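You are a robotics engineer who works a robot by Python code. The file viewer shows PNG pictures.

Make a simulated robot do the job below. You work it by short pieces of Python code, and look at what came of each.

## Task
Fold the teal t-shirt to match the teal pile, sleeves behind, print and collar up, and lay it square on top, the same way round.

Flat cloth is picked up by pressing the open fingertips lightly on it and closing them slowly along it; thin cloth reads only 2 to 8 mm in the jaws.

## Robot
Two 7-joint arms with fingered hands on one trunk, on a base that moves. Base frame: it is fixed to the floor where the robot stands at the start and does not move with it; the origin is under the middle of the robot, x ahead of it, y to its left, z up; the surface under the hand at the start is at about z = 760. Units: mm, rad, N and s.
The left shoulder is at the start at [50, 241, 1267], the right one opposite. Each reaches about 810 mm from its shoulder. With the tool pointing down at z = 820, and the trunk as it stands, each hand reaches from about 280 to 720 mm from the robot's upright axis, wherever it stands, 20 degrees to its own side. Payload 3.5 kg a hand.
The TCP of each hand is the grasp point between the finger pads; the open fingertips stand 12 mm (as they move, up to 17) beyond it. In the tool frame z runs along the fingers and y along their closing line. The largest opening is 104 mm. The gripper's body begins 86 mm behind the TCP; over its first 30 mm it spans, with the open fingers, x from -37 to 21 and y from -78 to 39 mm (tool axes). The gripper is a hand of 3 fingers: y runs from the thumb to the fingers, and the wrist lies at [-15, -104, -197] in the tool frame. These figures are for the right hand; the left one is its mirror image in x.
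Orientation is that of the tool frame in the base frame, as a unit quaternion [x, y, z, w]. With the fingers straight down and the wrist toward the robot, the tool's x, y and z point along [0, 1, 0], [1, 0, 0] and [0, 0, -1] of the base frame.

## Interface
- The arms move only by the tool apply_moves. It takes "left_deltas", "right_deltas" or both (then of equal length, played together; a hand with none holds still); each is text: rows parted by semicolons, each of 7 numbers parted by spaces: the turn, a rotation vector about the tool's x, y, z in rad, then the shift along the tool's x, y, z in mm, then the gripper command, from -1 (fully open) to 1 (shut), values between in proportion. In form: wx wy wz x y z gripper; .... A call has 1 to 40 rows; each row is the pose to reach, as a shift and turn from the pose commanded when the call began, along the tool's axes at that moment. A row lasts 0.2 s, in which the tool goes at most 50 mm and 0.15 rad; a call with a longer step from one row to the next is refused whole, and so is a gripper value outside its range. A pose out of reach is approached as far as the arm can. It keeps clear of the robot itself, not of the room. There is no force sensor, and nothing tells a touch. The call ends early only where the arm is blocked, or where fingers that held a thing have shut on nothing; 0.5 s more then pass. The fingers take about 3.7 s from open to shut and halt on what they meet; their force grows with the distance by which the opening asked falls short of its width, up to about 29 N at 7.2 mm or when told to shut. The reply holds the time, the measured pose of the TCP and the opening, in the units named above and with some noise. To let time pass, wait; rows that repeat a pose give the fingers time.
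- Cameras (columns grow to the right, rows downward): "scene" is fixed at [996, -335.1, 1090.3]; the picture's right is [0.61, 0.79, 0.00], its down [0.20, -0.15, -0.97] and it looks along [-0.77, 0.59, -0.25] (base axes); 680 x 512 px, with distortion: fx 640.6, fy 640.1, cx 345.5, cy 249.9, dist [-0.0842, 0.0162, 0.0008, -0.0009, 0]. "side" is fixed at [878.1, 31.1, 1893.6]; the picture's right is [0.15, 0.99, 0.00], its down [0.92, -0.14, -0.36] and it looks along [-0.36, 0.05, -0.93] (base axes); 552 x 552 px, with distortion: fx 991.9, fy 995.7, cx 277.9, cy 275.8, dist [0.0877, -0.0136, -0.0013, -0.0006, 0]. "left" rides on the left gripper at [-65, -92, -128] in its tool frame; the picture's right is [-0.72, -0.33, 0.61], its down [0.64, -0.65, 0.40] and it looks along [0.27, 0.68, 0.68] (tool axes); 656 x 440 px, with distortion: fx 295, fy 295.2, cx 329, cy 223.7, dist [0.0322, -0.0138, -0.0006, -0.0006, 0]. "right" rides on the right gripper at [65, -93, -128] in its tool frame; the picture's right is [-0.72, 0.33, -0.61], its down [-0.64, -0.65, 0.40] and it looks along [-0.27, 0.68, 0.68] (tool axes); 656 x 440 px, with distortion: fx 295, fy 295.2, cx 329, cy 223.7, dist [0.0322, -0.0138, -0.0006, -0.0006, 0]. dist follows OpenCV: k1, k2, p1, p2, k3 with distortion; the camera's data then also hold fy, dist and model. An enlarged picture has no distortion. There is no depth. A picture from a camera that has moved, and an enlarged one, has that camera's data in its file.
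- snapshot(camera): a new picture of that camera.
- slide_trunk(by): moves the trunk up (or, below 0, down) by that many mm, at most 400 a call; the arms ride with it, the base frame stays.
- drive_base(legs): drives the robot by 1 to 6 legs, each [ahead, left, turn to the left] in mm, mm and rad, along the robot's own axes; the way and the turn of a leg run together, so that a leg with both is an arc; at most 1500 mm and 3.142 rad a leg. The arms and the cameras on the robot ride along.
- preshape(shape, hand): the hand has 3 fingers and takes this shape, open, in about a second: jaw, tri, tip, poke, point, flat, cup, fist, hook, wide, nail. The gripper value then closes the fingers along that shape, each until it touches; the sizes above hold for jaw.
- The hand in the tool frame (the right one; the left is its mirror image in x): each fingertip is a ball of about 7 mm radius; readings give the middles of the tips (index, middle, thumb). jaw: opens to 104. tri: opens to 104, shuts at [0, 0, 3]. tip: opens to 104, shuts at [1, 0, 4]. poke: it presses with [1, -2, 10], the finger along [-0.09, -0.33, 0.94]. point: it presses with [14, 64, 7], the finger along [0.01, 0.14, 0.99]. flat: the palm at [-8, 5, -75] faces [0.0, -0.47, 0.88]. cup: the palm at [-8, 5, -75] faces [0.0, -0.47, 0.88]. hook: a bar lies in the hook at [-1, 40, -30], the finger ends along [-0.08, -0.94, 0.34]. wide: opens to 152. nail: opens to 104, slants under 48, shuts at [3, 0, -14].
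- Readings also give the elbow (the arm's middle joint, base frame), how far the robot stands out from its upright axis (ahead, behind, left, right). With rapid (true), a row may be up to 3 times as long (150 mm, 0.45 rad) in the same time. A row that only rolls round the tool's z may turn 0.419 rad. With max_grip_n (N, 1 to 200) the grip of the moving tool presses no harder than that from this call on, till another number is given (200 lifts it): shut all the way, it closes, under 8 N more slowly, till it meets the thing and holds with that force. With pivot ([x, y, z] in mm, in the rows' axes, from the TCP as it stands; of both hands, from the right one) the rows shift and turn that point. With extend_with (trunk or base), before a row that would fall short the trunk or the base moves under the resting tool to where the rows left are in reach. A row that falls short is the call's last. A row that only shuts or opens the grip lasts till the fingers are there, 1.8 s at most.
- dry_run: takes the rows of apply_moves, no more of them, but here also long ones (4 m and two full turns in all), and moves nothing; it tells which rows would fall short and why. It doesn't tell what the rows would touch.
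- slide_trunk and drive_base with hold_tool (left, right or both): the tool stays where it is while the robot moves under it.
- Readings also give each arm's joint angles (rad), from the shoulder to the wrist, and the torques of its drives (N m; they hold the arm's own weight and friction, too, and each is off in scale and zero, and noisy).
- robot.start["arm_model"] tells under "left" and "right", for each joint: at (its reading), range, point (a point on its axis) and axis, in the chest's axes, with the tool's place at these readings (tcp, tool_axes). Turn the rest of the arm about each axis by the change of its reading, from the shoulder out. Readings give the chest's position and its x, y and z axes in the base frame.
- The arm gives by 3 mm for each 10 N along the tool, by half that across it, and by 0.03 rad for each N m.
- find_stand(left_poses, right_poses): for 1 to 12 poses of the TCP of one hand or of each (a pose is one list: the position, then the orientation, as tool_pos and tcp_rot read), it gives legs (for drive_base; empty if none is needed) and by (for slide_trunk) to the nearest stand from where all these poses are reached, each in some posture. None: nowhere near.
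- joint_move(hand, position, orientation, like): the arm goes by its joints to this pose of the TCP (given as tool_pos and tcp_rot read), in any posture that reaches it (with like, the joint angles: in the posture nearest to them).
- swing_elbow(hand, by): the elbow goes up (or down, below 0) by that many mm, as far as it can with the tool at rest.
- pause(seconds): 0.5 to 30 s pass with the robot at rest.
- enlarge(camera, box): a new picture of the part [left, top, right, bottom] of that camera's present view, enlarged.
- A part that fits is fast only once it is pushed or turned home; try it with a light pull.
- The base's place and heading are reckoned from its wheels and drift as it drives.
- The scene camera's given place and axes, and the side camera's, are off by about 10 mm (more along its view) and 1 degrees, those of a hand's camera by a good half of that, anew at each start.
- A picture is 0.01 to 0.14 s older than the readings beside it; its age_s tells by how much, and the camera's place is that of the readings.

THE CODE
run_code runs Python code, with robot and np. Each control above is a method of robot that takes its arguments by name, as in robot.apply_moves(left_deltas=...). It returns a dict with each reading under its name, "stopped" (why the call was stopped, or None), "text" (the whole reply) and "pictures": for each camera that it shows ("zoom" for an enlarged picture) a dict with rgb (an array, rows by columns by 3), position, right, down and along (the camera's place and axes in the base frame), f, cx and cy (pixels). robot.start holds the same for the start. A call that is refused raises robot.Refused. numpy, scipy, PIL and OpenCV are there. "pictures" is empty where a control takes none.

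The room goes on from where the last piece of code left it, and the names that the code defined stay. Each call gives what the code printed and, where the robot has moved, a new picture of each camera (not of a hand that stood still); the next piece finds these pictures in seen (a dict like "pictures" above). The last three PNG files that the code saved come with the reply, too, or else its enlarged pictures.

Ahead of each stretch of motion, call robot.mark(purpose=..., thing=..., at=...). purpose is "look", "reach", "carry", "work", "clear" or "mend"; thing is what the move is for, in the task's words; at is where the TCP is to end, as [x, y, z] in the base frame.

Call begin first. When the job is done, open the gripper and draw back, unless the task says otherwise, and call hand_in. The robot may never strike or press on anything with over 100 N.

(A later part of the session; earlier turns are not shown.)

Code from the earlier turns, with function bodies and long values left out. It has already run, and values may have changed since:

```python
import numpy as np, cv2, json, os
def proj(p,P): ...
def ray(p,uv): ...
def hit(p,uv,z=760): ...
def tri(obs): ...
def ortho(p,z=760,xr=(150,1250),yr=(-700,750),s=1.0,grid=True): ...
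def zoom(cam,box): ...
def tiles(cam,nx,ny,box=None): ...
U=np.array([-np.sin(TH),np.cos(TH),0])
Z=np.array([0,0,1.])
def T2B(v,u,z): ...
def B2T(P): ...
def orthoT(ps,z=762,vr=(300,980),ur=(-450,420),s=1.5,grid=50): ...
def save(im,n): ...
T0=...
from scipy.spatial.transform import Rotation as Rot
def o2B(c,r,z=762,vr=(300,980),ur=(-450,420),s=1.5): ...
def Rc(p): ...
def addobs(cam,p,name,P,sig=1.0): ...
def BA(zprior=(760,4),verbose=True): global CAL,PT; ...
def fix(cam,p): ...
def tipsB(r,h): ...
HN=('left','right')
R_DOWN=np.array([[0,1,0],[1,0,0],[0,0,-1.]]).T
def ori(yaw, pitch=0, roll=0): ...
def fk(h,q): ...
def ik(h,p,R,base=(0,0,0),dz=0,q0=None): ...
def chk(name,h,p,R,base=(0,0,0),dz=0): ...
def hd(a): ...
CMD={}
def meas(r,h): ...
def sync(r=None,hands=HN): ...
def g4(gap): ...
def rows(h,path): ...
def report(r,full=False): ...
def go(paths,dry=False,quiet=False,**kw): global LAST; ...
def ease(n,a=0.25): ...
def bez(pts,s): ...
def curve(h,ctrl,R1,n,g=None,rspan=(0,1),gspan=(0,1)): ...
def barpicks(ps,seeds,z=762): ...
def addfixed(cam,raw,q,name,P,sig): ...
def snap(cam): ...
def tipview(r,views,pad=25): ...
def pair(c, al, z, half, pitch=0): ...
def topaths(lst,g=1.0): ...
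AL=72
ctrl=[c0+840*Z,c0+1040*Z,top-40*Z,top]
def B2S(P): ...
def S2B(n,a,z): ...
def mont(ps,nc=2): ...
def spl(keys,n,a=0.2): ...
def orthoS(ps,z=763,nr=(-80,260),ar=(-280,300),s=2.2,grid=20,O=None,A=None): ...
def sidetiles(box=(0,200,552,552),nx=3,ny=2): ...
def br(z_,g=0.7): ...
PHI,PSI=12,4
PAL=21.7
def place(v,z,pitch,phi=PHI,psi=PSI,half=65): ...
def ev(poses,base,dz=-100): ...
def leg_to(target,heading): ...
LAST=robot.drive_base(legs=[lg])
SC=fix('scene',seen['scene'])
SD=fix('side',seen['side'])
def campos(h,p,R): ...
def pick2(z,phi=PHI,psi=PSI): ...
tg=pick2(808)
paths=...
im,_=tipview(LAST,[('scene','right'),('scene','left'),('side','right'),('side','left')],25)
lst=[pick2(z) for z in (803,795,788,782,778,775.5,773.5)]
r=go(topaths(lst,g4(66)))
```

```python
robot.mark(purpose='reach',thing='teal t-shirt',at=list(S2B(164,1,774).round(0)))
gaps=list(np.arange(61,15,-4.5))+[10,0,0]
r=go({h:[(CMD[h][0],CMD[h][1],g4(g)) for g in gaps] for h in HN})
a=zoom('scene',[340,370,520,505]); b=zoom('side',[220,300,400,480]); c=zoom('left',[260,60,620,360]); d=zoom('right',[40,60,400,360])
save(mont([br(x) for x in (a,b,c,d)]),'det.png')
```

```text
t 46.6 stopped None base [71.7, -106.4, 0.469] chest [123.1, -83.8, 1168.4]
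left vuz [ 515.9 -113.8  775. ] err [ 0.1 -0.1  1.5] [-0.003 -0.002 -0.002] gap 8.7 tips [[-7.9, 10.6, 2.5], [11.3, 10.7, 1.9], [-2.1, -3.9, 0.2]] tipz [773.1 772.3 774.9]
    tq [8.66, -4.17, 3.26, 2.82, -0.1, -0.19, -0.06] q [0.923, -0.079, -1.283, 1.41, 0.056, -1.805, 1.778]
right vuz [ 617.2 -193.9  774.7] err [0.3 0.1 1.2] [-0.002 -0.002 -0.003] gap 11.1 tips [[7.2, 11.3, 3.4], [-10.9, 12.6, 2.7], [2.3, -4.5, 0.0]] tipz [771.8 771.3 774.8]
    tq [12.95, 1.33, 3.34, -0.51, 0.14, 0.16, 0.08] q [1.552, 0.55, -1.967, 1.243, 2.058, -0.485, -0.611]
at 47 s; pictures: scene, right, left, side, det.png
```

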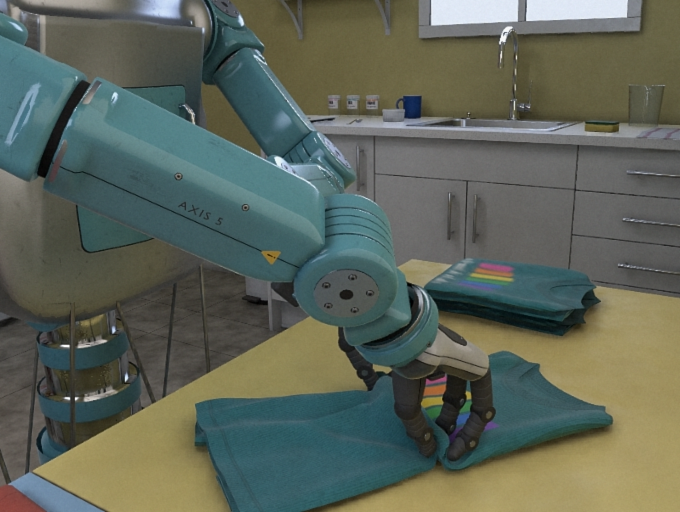

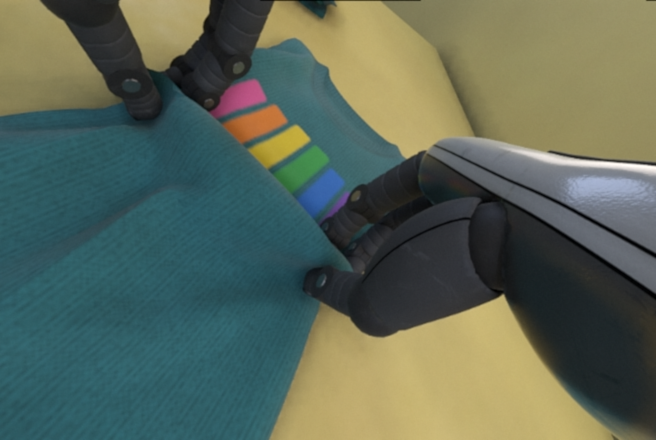

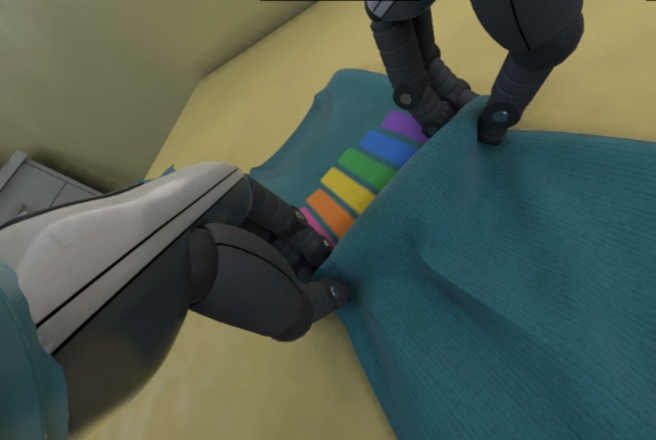

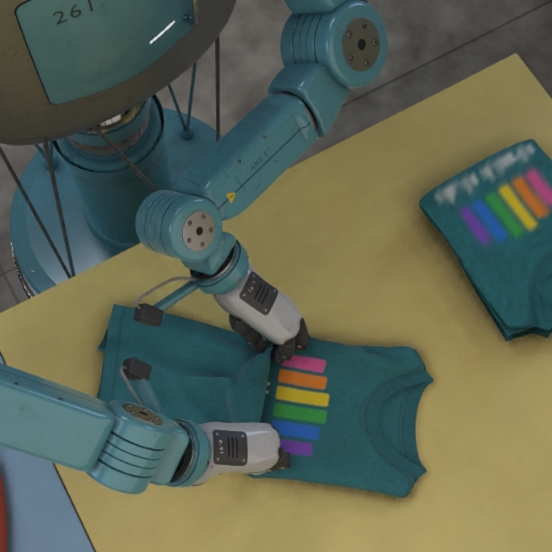

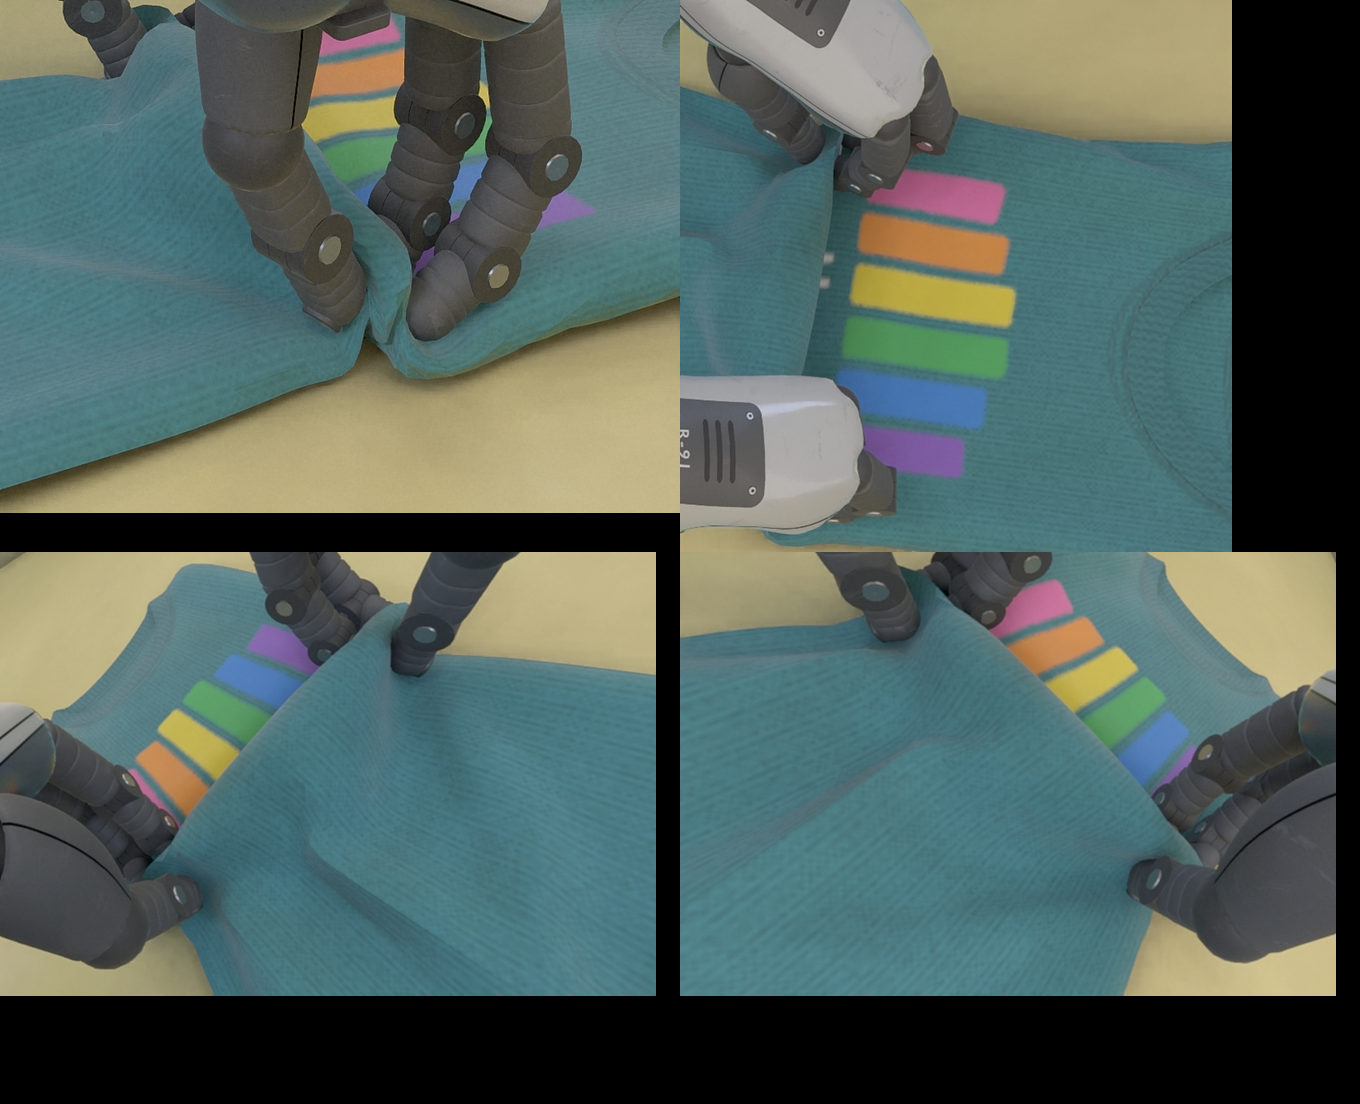

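```python
robot.mark(purpose='carry',thing='teal t-shirt',at=list(S2B(164,1,890).round(0)))
lst=[pick2(z) for z in (777,784,794,807,822,838,854,869,881,890)]
r=go(topaths(lst,1.0))
a=zoom('scene',[280,240,600,480]); b=zoom('side',[140,280,420,552]); c=zoom('left',[260,60,656,440]); d=zoom('right',[0,60,400,440])
save(mont([br(x) for x in (a,b,c,d)]),'det.png')
```

```text
t 49.7 stopped None base [71.7, -106.4, 0.469] chest [123.1, -84.0, 1168.9]
left vuz [ 515.5 -113.3  890.3] err [-0.4  0.4  0.3] [-0.003 -0.002 -0.002] gap 7.0 tips [[-4.0, 11.5, 4.1], [10.1, 9.8, 3.6], [-1.1, -3.9, 0.9]] tipz [886.5 886.  889.5]
    tq [11.03, -2.24, 5.81, 1.1, -0.63, -0.25, -0.03] q [1.396, -0.023, -1.491, 1.606, 0.634, -1.948, 2.053]
right vuz [ 616.7 -194.4  889.9] err [-0.1 -0.3 -0.1] [-0.002 -0.002 -0.001] gap 3.9 tips [[4.7, 12.3, 3.2], [-11.4, 9.2, 3.4], [1.3, -4.1, 0.9]] tipz [887.1 885.8 889.1]
    tq [13.81, -0.37, 5.34, -0.87, 0.3, 0.49, 0.06] q [1.833, 0.635, -2.007, 1.45, 2.037, -0.607, -0.414]
at 50 s; pictures: scene, right, left, side, det.png
```

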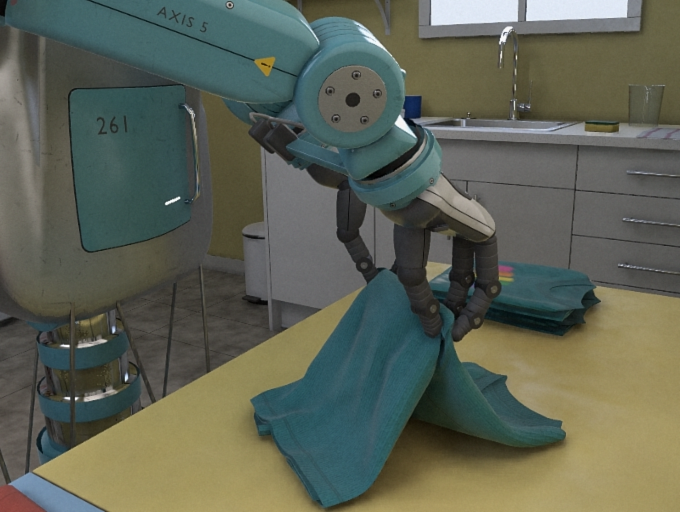

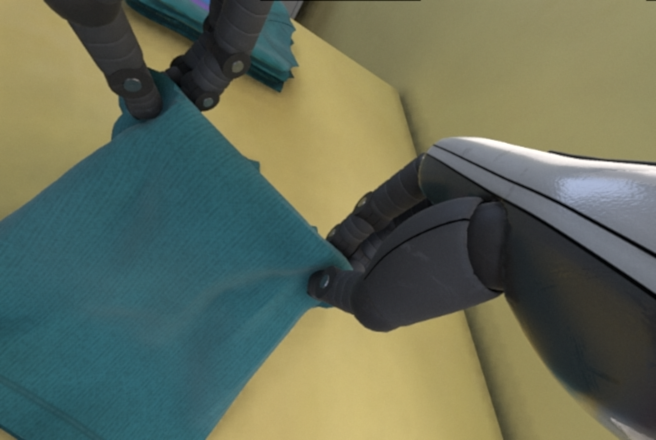

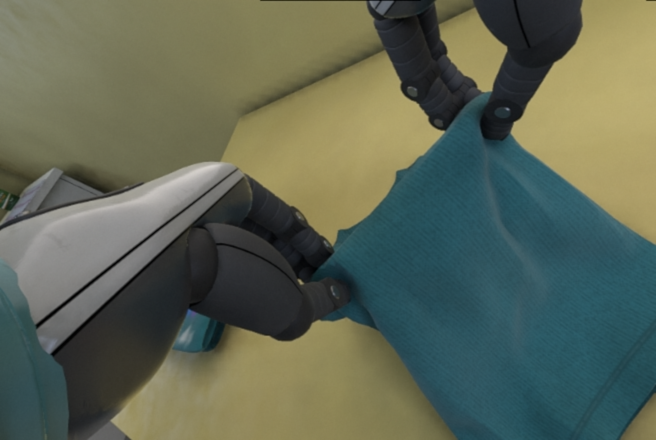

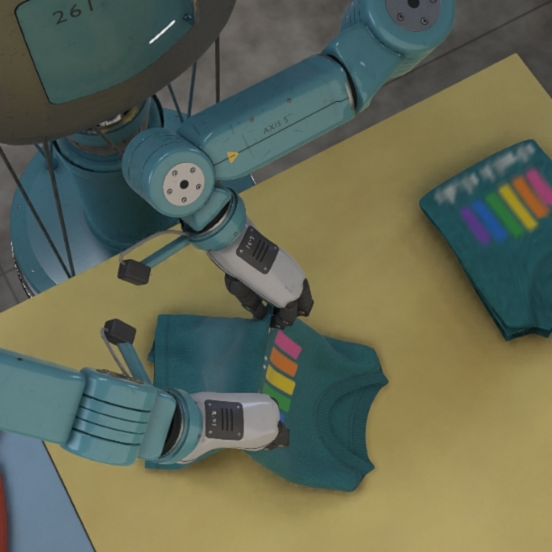

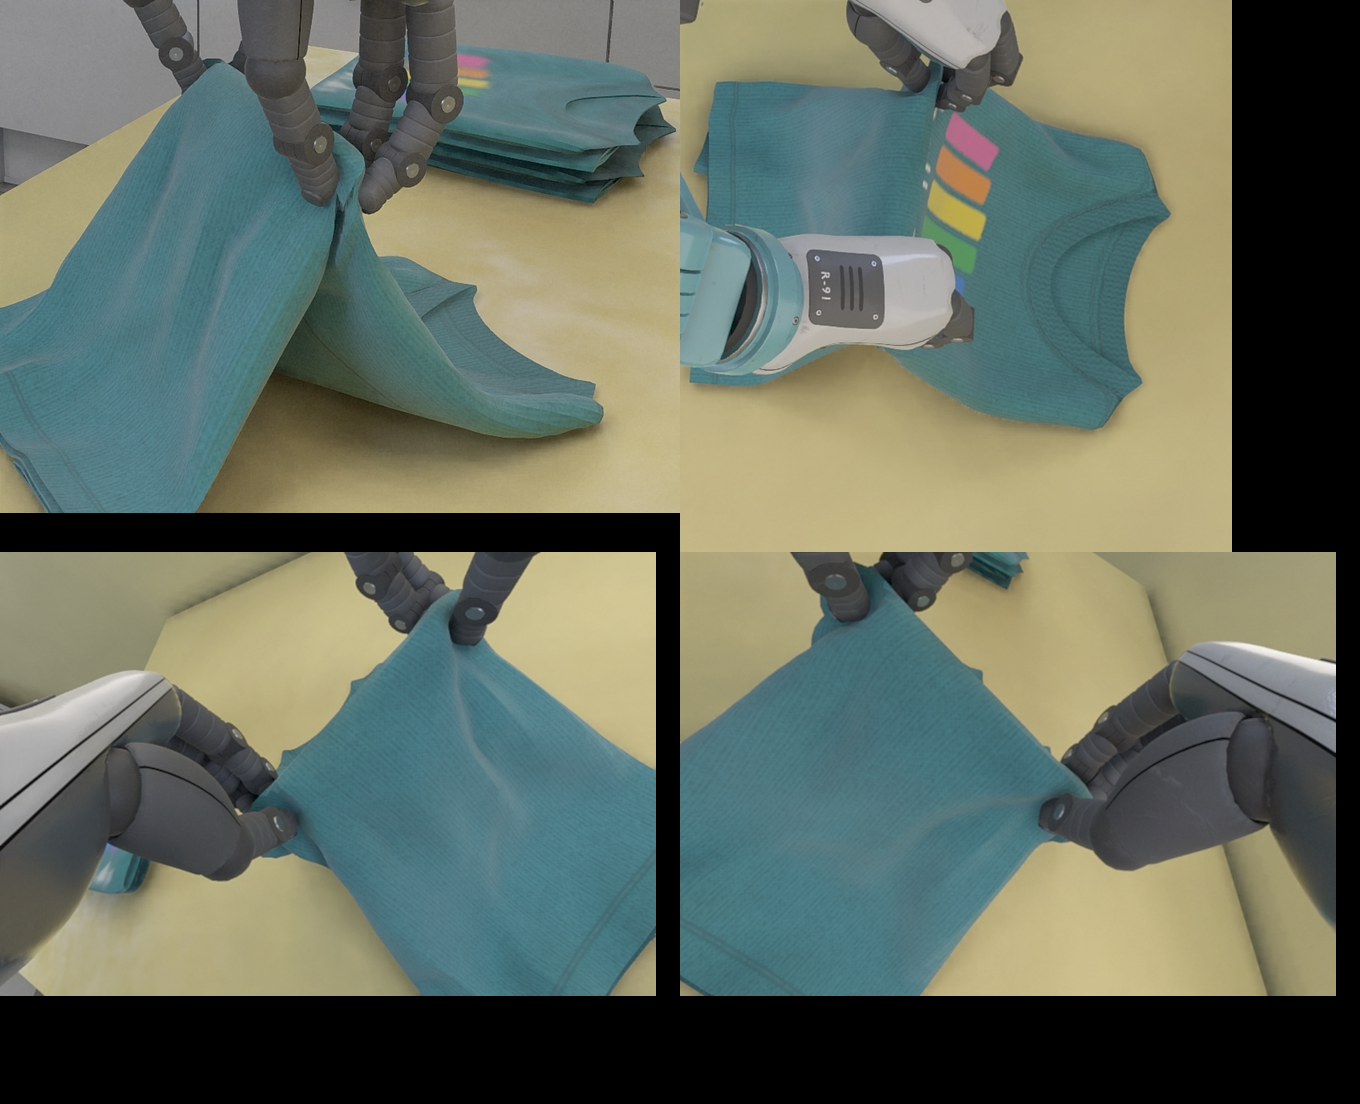

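```python
def hold2(c,yaw,pitch,half=64.5,phi=PHI,psi=PSI):
    out={}
    for h,sg in (('left',1),('right',-1)):
        Rl=Rot.from_euler('z',-sg*phi,degrees=True).as_matrix()@Rot.from_euler('x',-sg*psi,degrees=True).as_matrix()
        out[h]=(np.asarray(c)+sg*half*hd(yaw+90),Rot.from_euler('z',yaw,degrees=True).as_matrix()@Rot.from_euler('y',-pitch,degrees=True).as_matrix()@Rl@R_DOWN)
    return out
cA=S2B(99.5,1,890); q=hold2(cA,AL,0)
print([ (np.linalg.norm(q[h][0]-CMD[h][0]).round(2),Rot.from_matrix(q[h][1].T@CMD[h][1]).magnitude().round(4)) for h in HN])
cB=T2B(640,-30,1050); ctrl=[cA,cA+130*Z,cA+160*Z,cB]; lst=[]
ss=np.linspace(0,1,400); L=np.r_[0,np.cumsum(np.linalg.norm(np.diff([bez(ctrl,s) for s in ss],axis=0),axis=1))]; L/=L[-1]
for s in ease(24):
    a=np.clip((s-0.25)/0.75,0,1); a=a*a*(3-2*a)*0.5+a*0.5
    lst.append(hold2(bez(ctrl,np.interp(s,L,ss)),AL+(PAL-AL)*a,0))
rr=go(topaths(lst),dry=True)
if 'every row is in reach' in rr['text']:
    robot.mark(purpose='carry',thing='teal t-shirt',at=list(lst[-1]['right'][0].round(0)))
    r=go(topaths(lst))
```

```text
Traceback (most recent call last):
  File "code32", line 9, in <module>
    print([ (np.linalg.norm(q[h][0]-CMD[h][0]).round(2),Rot.from_matrix(q[h][1].T@CMD[h][1]).magnitude().round(4)) for h in HN])
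                                                        ^^^^^^^^^^^^^^^^^^^^^^^^^^^^^^^^^^^^^^^^^^^^^^^^^^^^^^
AttributeError: 'float' object has no attribute 'round'
at 50 s; pictures: none, as the robot has not moved
```

```python
print([(np.round(np.linalg.norm(q[h][0]-CMD[h][0]),2),np.round(Rot.from_matrix(q[h][1].T@CMD[h][1]).magnitude(),4)) for h in HN])
cB=T2B(640,-30,1050); ctrl=[cA,cA+130*Z,cA+160*Z,cB]; lst=[]
ss=np.linspace(0,1,400); L=np.r_[0,np.cumsum(np.linalg.norm(np.diff([bez(ctrl,s) for s in ss],axis=0),axis=1))]; L/=L[-1]
for s in ease(24):
    a=np.clip((s-0.25)/0.75,0,1); a=a*a*(3-2*a)*0.5+a*0.5
    lst.append(hold2(bez(ctrl,np.interp(s,L,ss)),AL+(PAL-AL)*a,0))
rr=go(topaths(lst),dry=True)
if 'every row is in reach' in rr['text']:
    robot.mark(purpose='carry',thing='teal t-shirt',at=list(lst[-1]['right'][0].round(0)))
    r=go(topaths(lst))
```

```text
[(np.float64(0.0), np.float64(0.0)), (np.float64(0.0), np.float64(0.0))]
every row is in reach
left fingertips at the last pose, as now bent (base frame): [[598.0, 254.0, 1046.0], [594.0, 267.0, 1046.0], [582.0, 254.0, 1049.0]]
right fingertips at the last pose, as now bent (base frame): [[641.0, 147.0, 1046.0], [648.0, 131.0, 1046.0], [630.0, 135.0, 1049.0]]
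t 54.9 stopped None base [71.7, -106.4, 0.469] chest [123.5, -83.7, 1168.0]
left vuz [ 638.6   35.  1050.3] err [-0.1  0.5  0.3] [-0.     0.002 -0.004] gap 5.4 tips [[-7.1, 12.9, 4.8], [12.6, 6.8, 2.1], [-2.6, -2.2, 0.8]] tipz [1046.  1047.3 1049.7]
    tq [13.51, -0.86, 6.39, -0.63, -0.5, 0.59, -0.02] q [1.836, 0.499, -1.461, 1.454, 1.283, -1.197, 0.73]
right vuz [ 641.3  -94.  1049.8] err [-0.1  0.5 -0.2] [0.    0.003 0.001] gap 3.9 tips [[4.7, 12.3, 3.2], [-12.3, 10.3, 2.8], [0.2, -3.7, 2.1]] tipz [1046.9 1046.1 1047.7]
    tq [13.75, 1.01, 4.0, -3.36, -0.2, 0.17, 0.15] q [2.295, 0.234, -2.145, 1.461, 1.611, -0.855, 1.171]
at 55 s; pictures: scene, right, left, side
```

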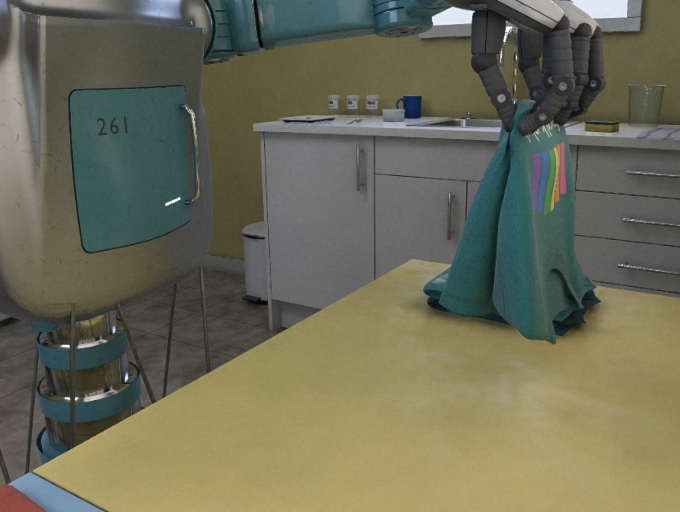

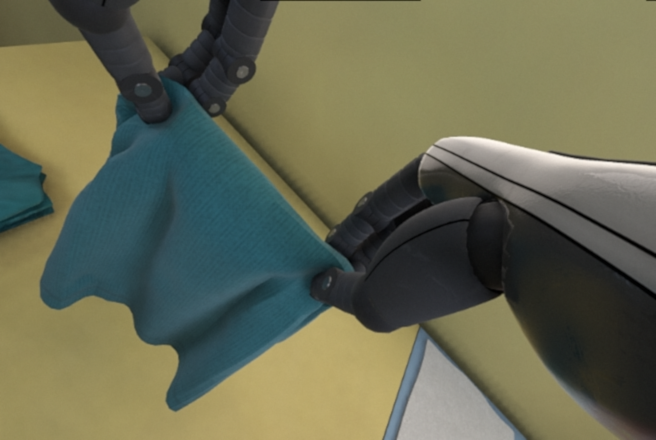

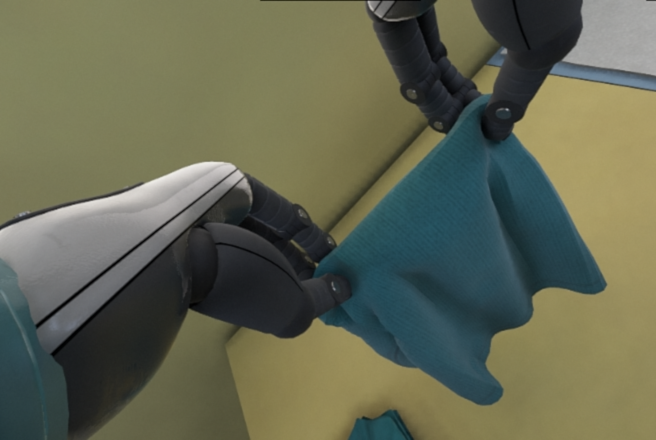

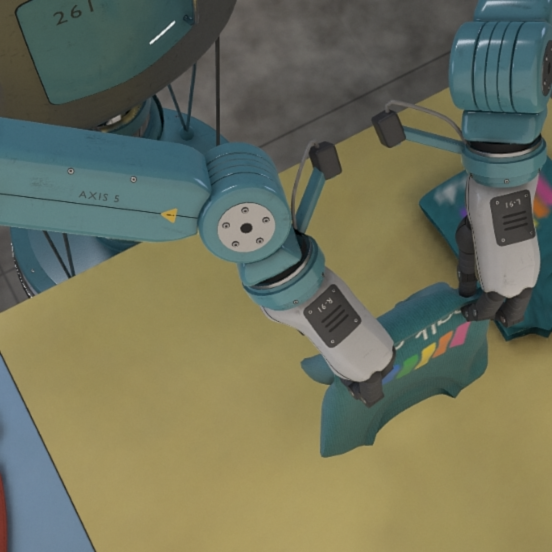

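```python
SC=fix('scene',seen['scene']); SD=fix('side',seen['side']); LC=fix('left',seen['left']); RC=fix('right',seen['right'])
for nme,(a,b) in dict(hemL=((490,404),(47,303)),hemR=((603,292),(174,409)),hemM=((527,322),(150,343))).items():
    X,e_=tri([(LC,a),(RC,b)]); print(nme,B2T(X).round(1),e_)
for nme,(a,b) in dict(colR=((555,343),(372,444)),shR=((527,336),(323,456))).items():
    X,e_=tri([(SC,a),(SD,b)]); print(nme,B2T(X).round(1),e_)
a=zoom('scene',[400,90,660,370]); b=zoom('side',[280,260,510,490]); c=zoom('left',[290,70,656,420]); d=zoom('right',[0,60,400,420])
a2=zoom('scene',[425,240,585,360]); a3=zoom('scene',[470,85,590,175])
save(mont([br(x,0.6) for x in (a,b,c,d,a2,a3)]),'det.png')
```

```text
hemL [576.6  37.9 824.8] [array([0.4, 0.3]), array([ 0.5, -0.4])]
hemR [ 582.2 -106.1  839.8] [array([-1.9, -1.2]), array([-1.5,  1.7])]
hemM [609.4 -46.5 809.4] [array([-1.4, -1.1]), array([-1.3,  1.2])]
colR [686.  -77.  842.9] [array([-0.2, -0. ]), array([0.1, 0.1])]
shR [ 674.7 -132.8  868.2] [array([0.9, 0.2]), array([-0.5, -0.6])]
at 59 s; pictures: det.png
```

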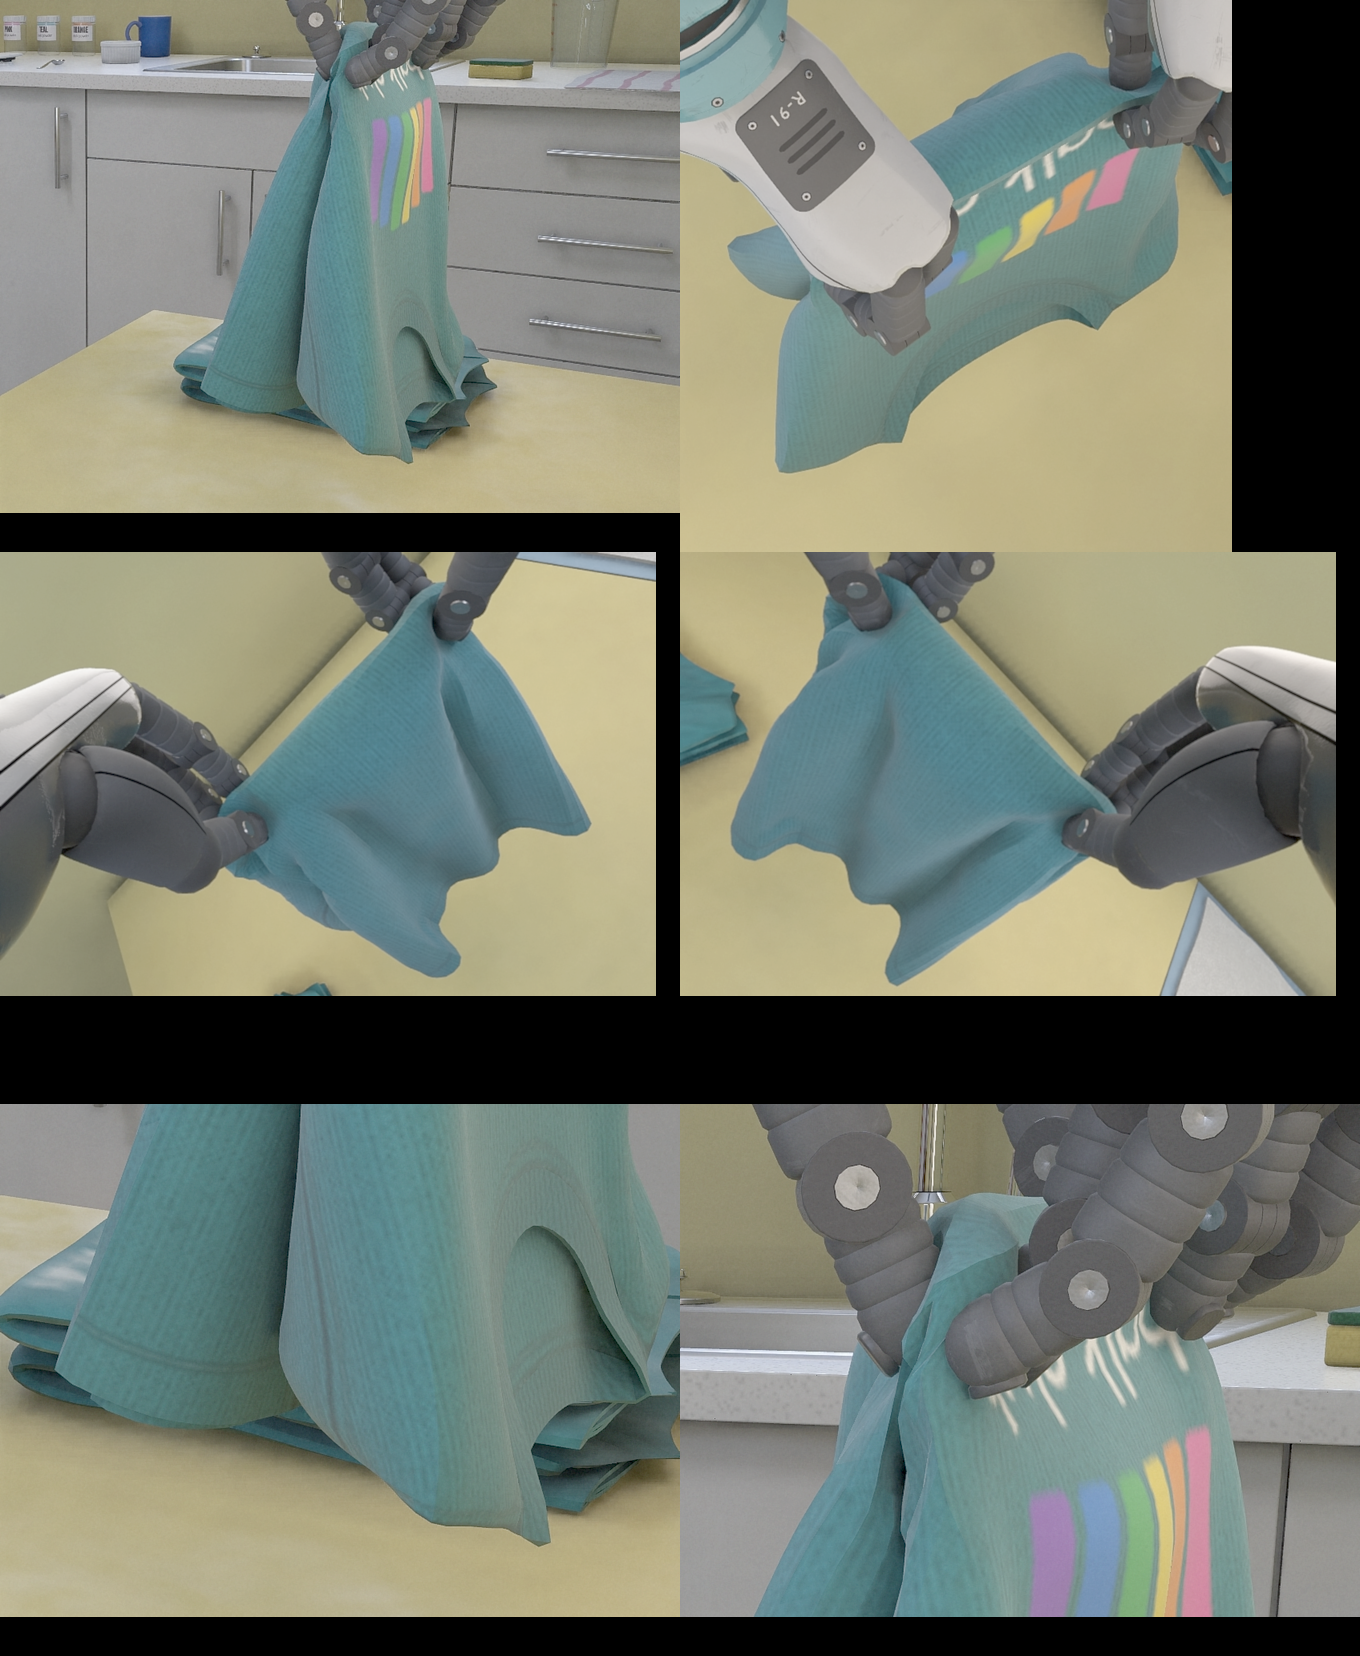

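```python
A_,B_,C_,D_=fix('scene',a),fix('side',b),fix('left',c),fix('right',d); A2=fix('scene',a2)
X,e_=tri([(A2,(57,1366-1104)),(B_,(729-680,246)),(C_,(590,826-552)),(D_,(897-680,985-552))]); print('hemR',B2T(X).round(1),e_)
X,e_=tri([(A2,(57,1366-1104)),(B_,(729-680,246))]); print('hemR',B2T(X).round(1),e_)
X,e_=tri([(A2,(545,1546-1104)),(B_,(902-680,441))]); print('colR',B2T(X).round(1),e_)
X,e_=tri([(A2,(648,1397-1104)),(B_,(1098-680,328))]); print('colL',B2T(X).round(1),e_)
X,e_=tri([(C_,(447,975-552)),(D_,(738-680,853-552))]); print('hemL',B2T(X).round(1),e_)
for u_ in (-110,-80,-50,0,40):
    dd=ray(A2,(190,1427-1104)); t=(u_-A2['position']@U)/(dd@U); print(u_,B2T(A2['position']+t*dd).round())
r=robot.pause(seconds=0.5) if False else None
im=[br(zoom('scene',[400,90,660,370]),0.6),br(zoom('right',[0,60,400,420]),0.6)]
save(mont(im),'det.png')
```

```text
hemR [ 578.  -103.7  873.1] [array([2.1, 1.9]), array([ 1.6, -0.9]), array([ 0.5, -2.3]), array([-2. ,  1.3])]
hemR [ 578.  -104.7  873.8] [array([0.7, 0.2]), array([-0.3, -0.3])]
colR [685.2 -76.2 841.1] [array([1.3, 0.3]), array([-0.4, -0.5])]
colL [684.6  27.4 842.9] [array([-0.7, -0.1]), array([0.3, 0.3])]
hemL [573.7  34.2 836.6] [array([0.3, 0.3]), array([ 0.4, -0.4])]
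-110 [ 613. -110.  867.]
-80 [602. -80. 855.]
-50 [591. -50. 843.]
0 [572.  -0. 822.]
40 [558.  40. 806.]
at 60 s; pictures: det.png
```

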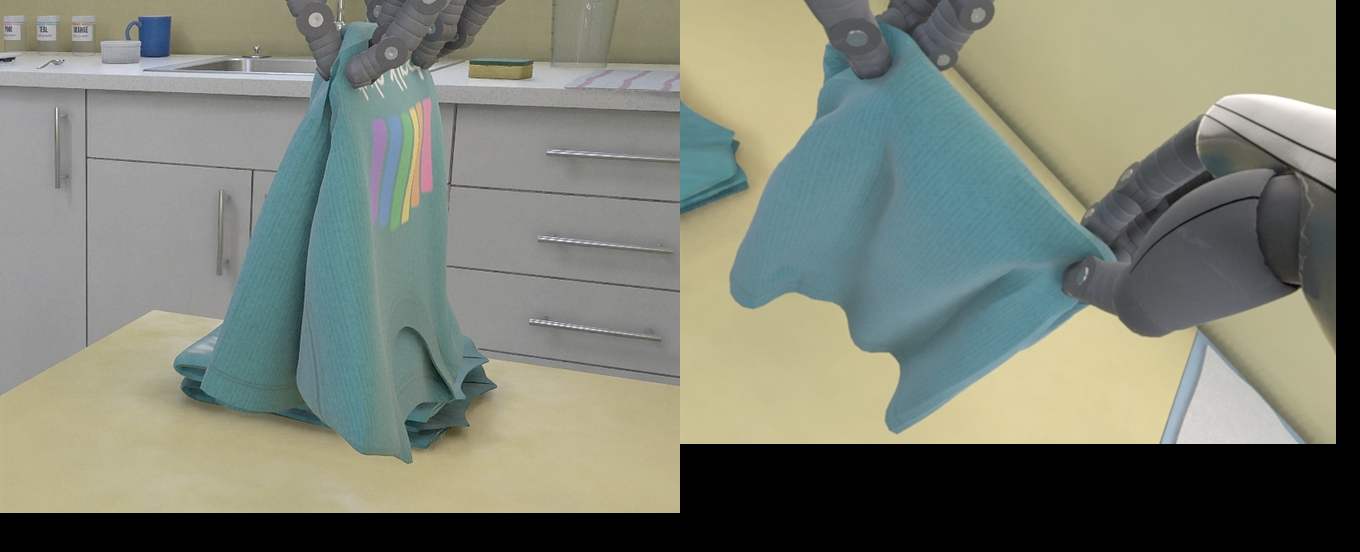

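```python
x,y,th=LAST['robot x, y, heading']; tgt=np.array([x,y,0])+260*U
lg=leg_to(tgt,np.degrees(th)); print(lg)
robot.mark(purpose='carry',thing='teal t-shirt',at=list((CMD['right'][0]+260*U).round(0)))
prev={h:meas(LAST,h) for h in HN}
LAST=robot.drive_base(legs=[lg]); sync(); report(LAST)
```

```text
[28.9, 258.4, 0.0]
t 62.4 stopped None base [-15.5, 135.1, 0.468] chest [33.6, 157.6, 1168.0]
left vuz [ 640.2  288.  1049.9] err [0. 0. 0.] [0. 0. 0.] gap 5.1 tips [[-7.1, 12.1, 4.7], [12.6, 6.8, 2.1], [-2.6, -2.2, 0.8]] tipz [1045.7 1046.9 1049.3]
    tq [14.19, -0.07, 6.55, -0.14, -0.41, 0.55, -0.05] q [1.836, 0.497, -1.461, 1.456, 1.283, -1.196, 0.73]
right vuz [ 642.2  158.8 1049.7] err [0. 0. 0.] [0. 0. 0.] gap 3.9 tips [[4.7, 12.3, 3.2], [-12.3, 10.3, 2.8], [0.2, -3.7, 2.1]] tipz [1046.8 1046.  1047.6]
    tq [14.03, 1.29, 3.78, -3.14, -0.23, 0.18, 0.11] q [2.295, 0.236, -2.145, 1.459, 1.611, -0.857, 1.168]
at 63 s; pictures: scene, right, left, side
```

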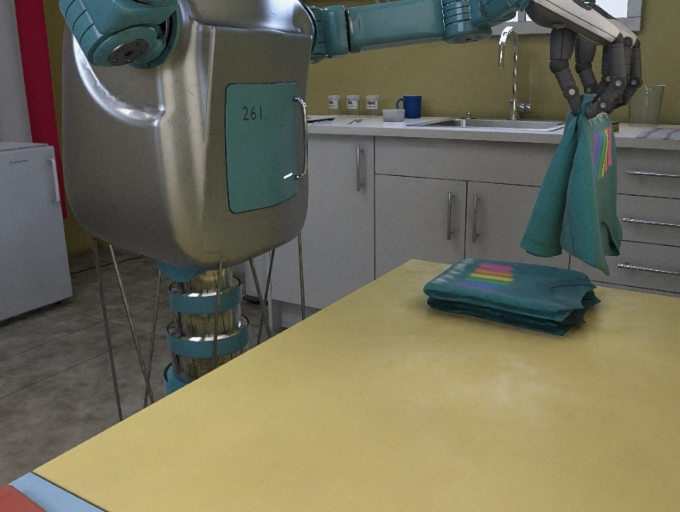

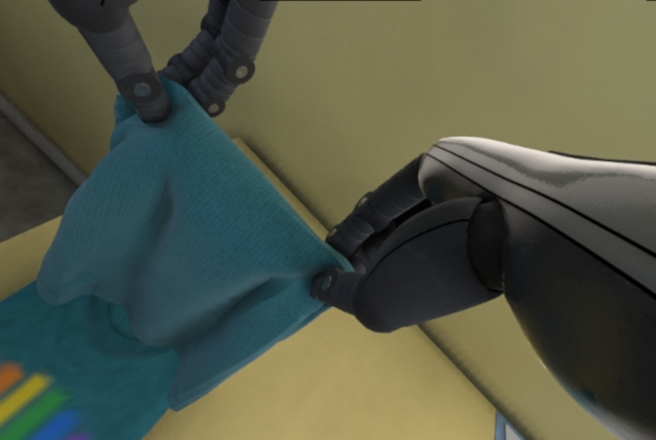

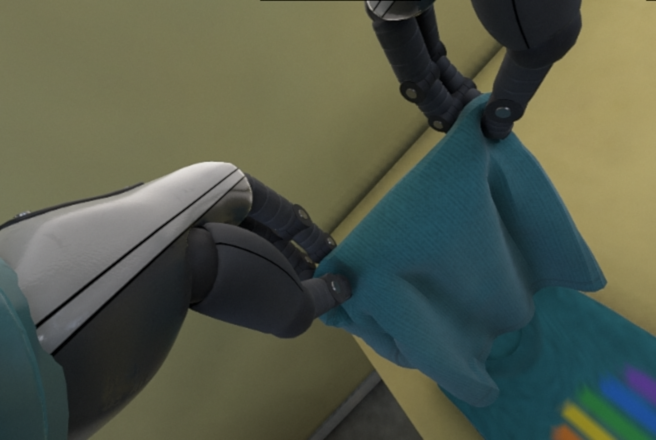

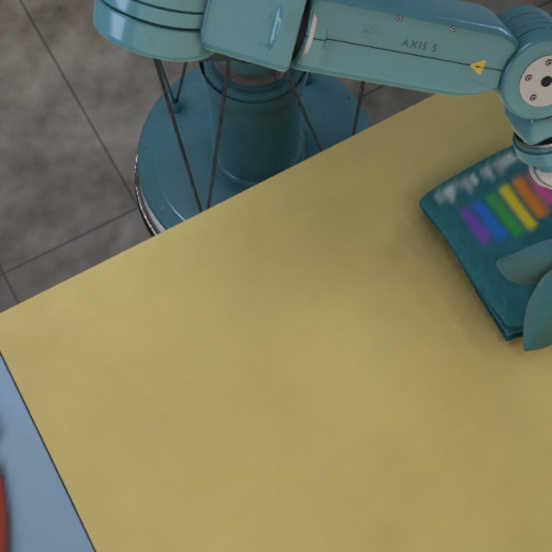

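```python
LC=fix('left',seen['left']); RC=fix('right',seen['right']); SD=fix('side',seen['side'])
F0={k:[fix(k,p) for p in T0[k]] for k in T0}
kw=dict(z=795,vr=(420,700),ur=(110,380),s=2,grid=20)
def g_(im): return (255*(im/255.)**0.65).astype(np.uint8)
save(g_(np.vstack([np.hstack([orthoT(LC,**kw),orthoT(RC,**kw)]),np.hstack([orthoT(SD,**kw),orthoT(F0['left'],**kw)])])),'pile.png')
im,_=tipview(LAST,[('scene','right'),('scene','left')],25); save(im,'tips.png')
```

```text
at 63 s; pictures: pile.png, tips.png
```

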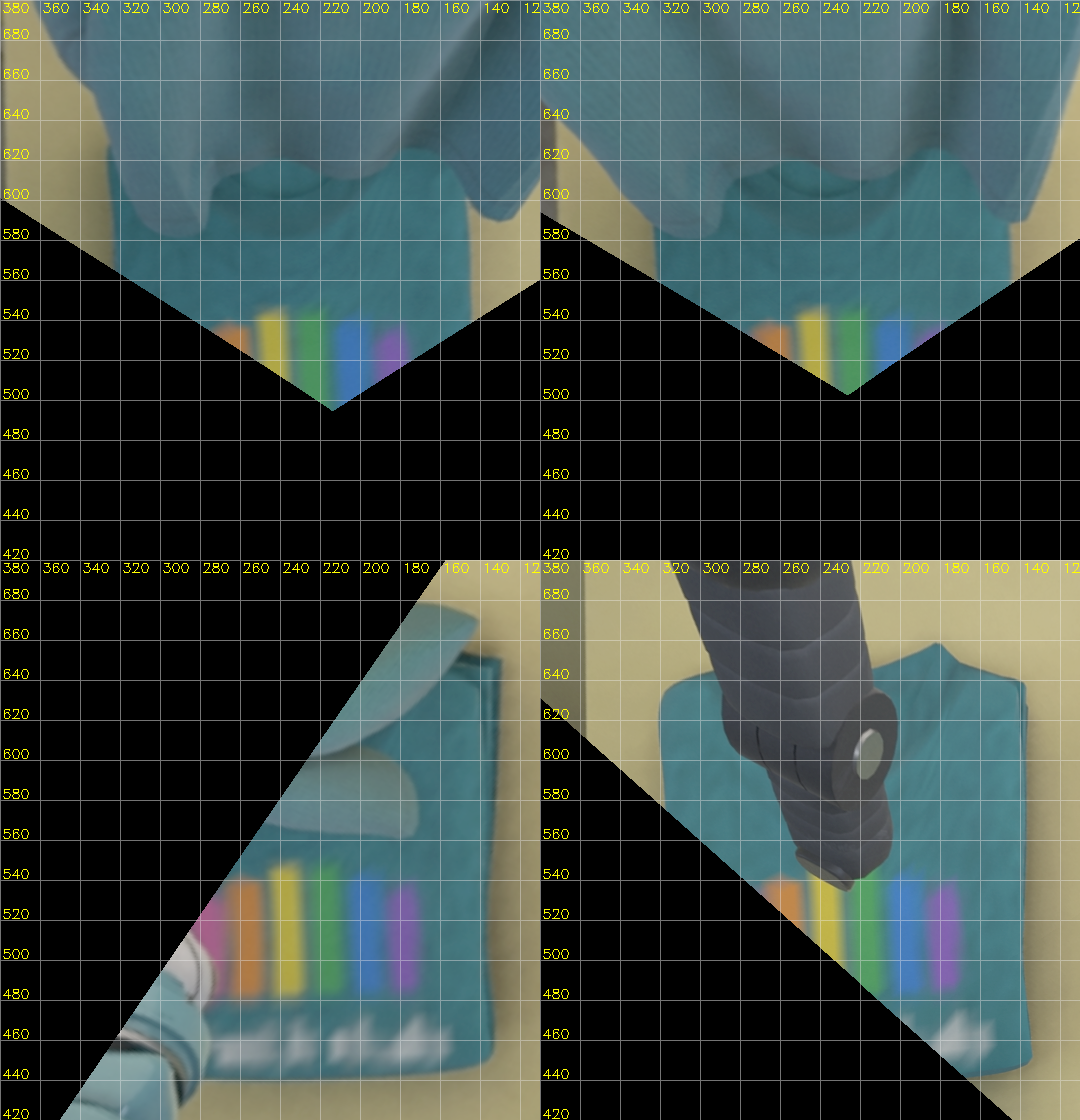

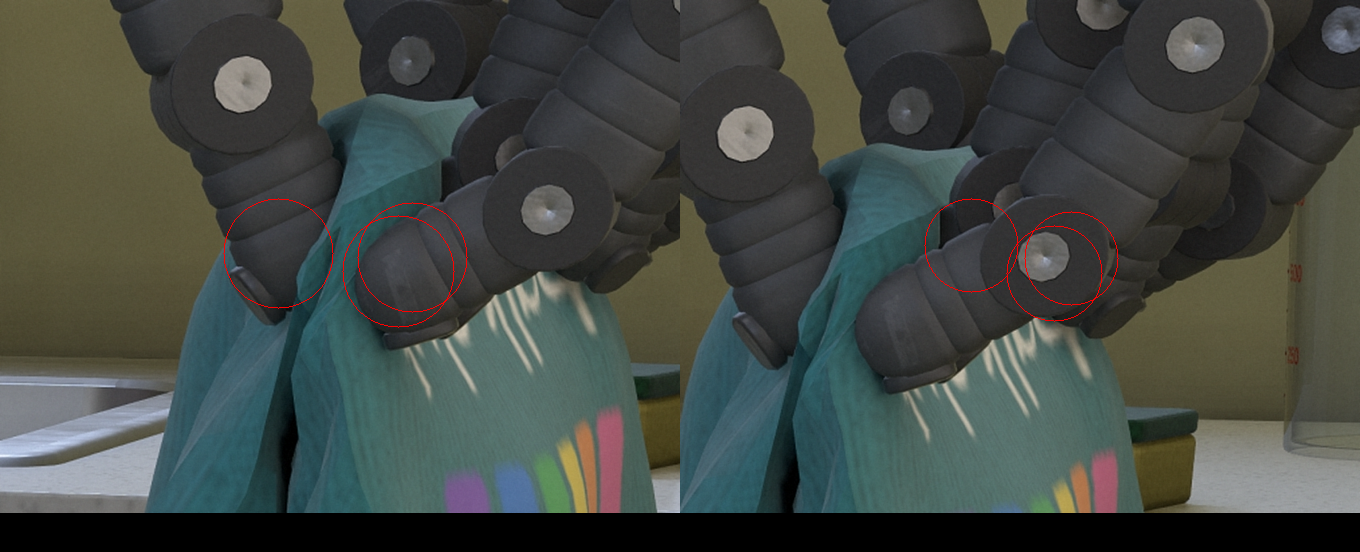

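```python
PAL=22.2
def ucl(v): return 234+(v-560)*0.03
cS=(CMD['left'][0]+CMD['right'][0])/2; dv=CMD['left'][0]-CMD['right'][0]; y0=np.degrees(np.arctan2(dv[1],dv[0]))-90; print(y0,np.linalg.norm(dv)/2)
cE=T2B(668,ucl(668),1008); lst=[]
for s in ease(10):
    lst.append(hold2(bez([cS,cE+35*Z,cE],s),y0+(PAL-y0)*s,20*s,half=64.7))
rr=go(topaths(lst),dry=True)
if 'every row is in reach' in rr['text']:
    robot.mark(purpose='carry',thing='teal t-shirt',at=list(lst[-1]['right'][0].round(0)))
    r=go(topaths(lst))
    a=zoom('scene',[470,130,680,350]); b=zoom('side',[420,220,552,400]); c=zoom('left',[290,70,656,440]); d=zoom('right',[0,60,400,440])
    save(mont([br(x,0.6) for x in (a,b,c,d)]),'det.png')
```

```text
21.365239182749164 64.64249763120233
every row is in reach
left fingertips at the last pose, as now bent (base frame): [[532.0, 511.0, 1007.0], [524.0, 529.0, 1009.0], [517.0, 512.0, 1007.0]]
right fingertips at the last pose, as now bent (base frame): [[575.0, 407.0, 1008.0], [583.0, 392.0, 1009.0], [564.0, 394.0, 1006.0]]
t 65.9 stopped None base [-15.7, 135.6, 0.468] chest [33.3, 157.4, 1169.0]
left vuz [ 666.3  301.8 1008.4] err [ 0.2 -0.1  0.4] [ 0.    -0.004  0.   ] gap 2.9 tips [[-7.8, 13.6, 5.1], [11.0, 6.0, 1.0], [-3.6, -2.1, 1.3]] tipz [1008.1 1009.5 1006.5]
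    tq [13.18, 0.18, 6.75, -0.02, -0.61, 0.44, -0.02] q [1.67, 0.627, -1.51, 1.688, 0.735, -0.946, 1.018]
right vuz [ 669.7  172.8 1008.2] err [-0.2  0.2  0.2] [-0.    -0.002 -0.   ] gap 3.9 tips [[4.7, 12.3, 3.2], [-12.3, 10.3, 2.8], [0.4, -2.9, 0.2]] tipz [1009.3 1009.1 1007. ]
    tq [14.35, 1.64, 4.44, -2.21, -0.45, -0.18, 0.1] q [2.152, 0.23, -2.159, 1.625, 0.827, -0.887, 1.719]
at 66 s; pictures: scene, right, left, side, det.png
```

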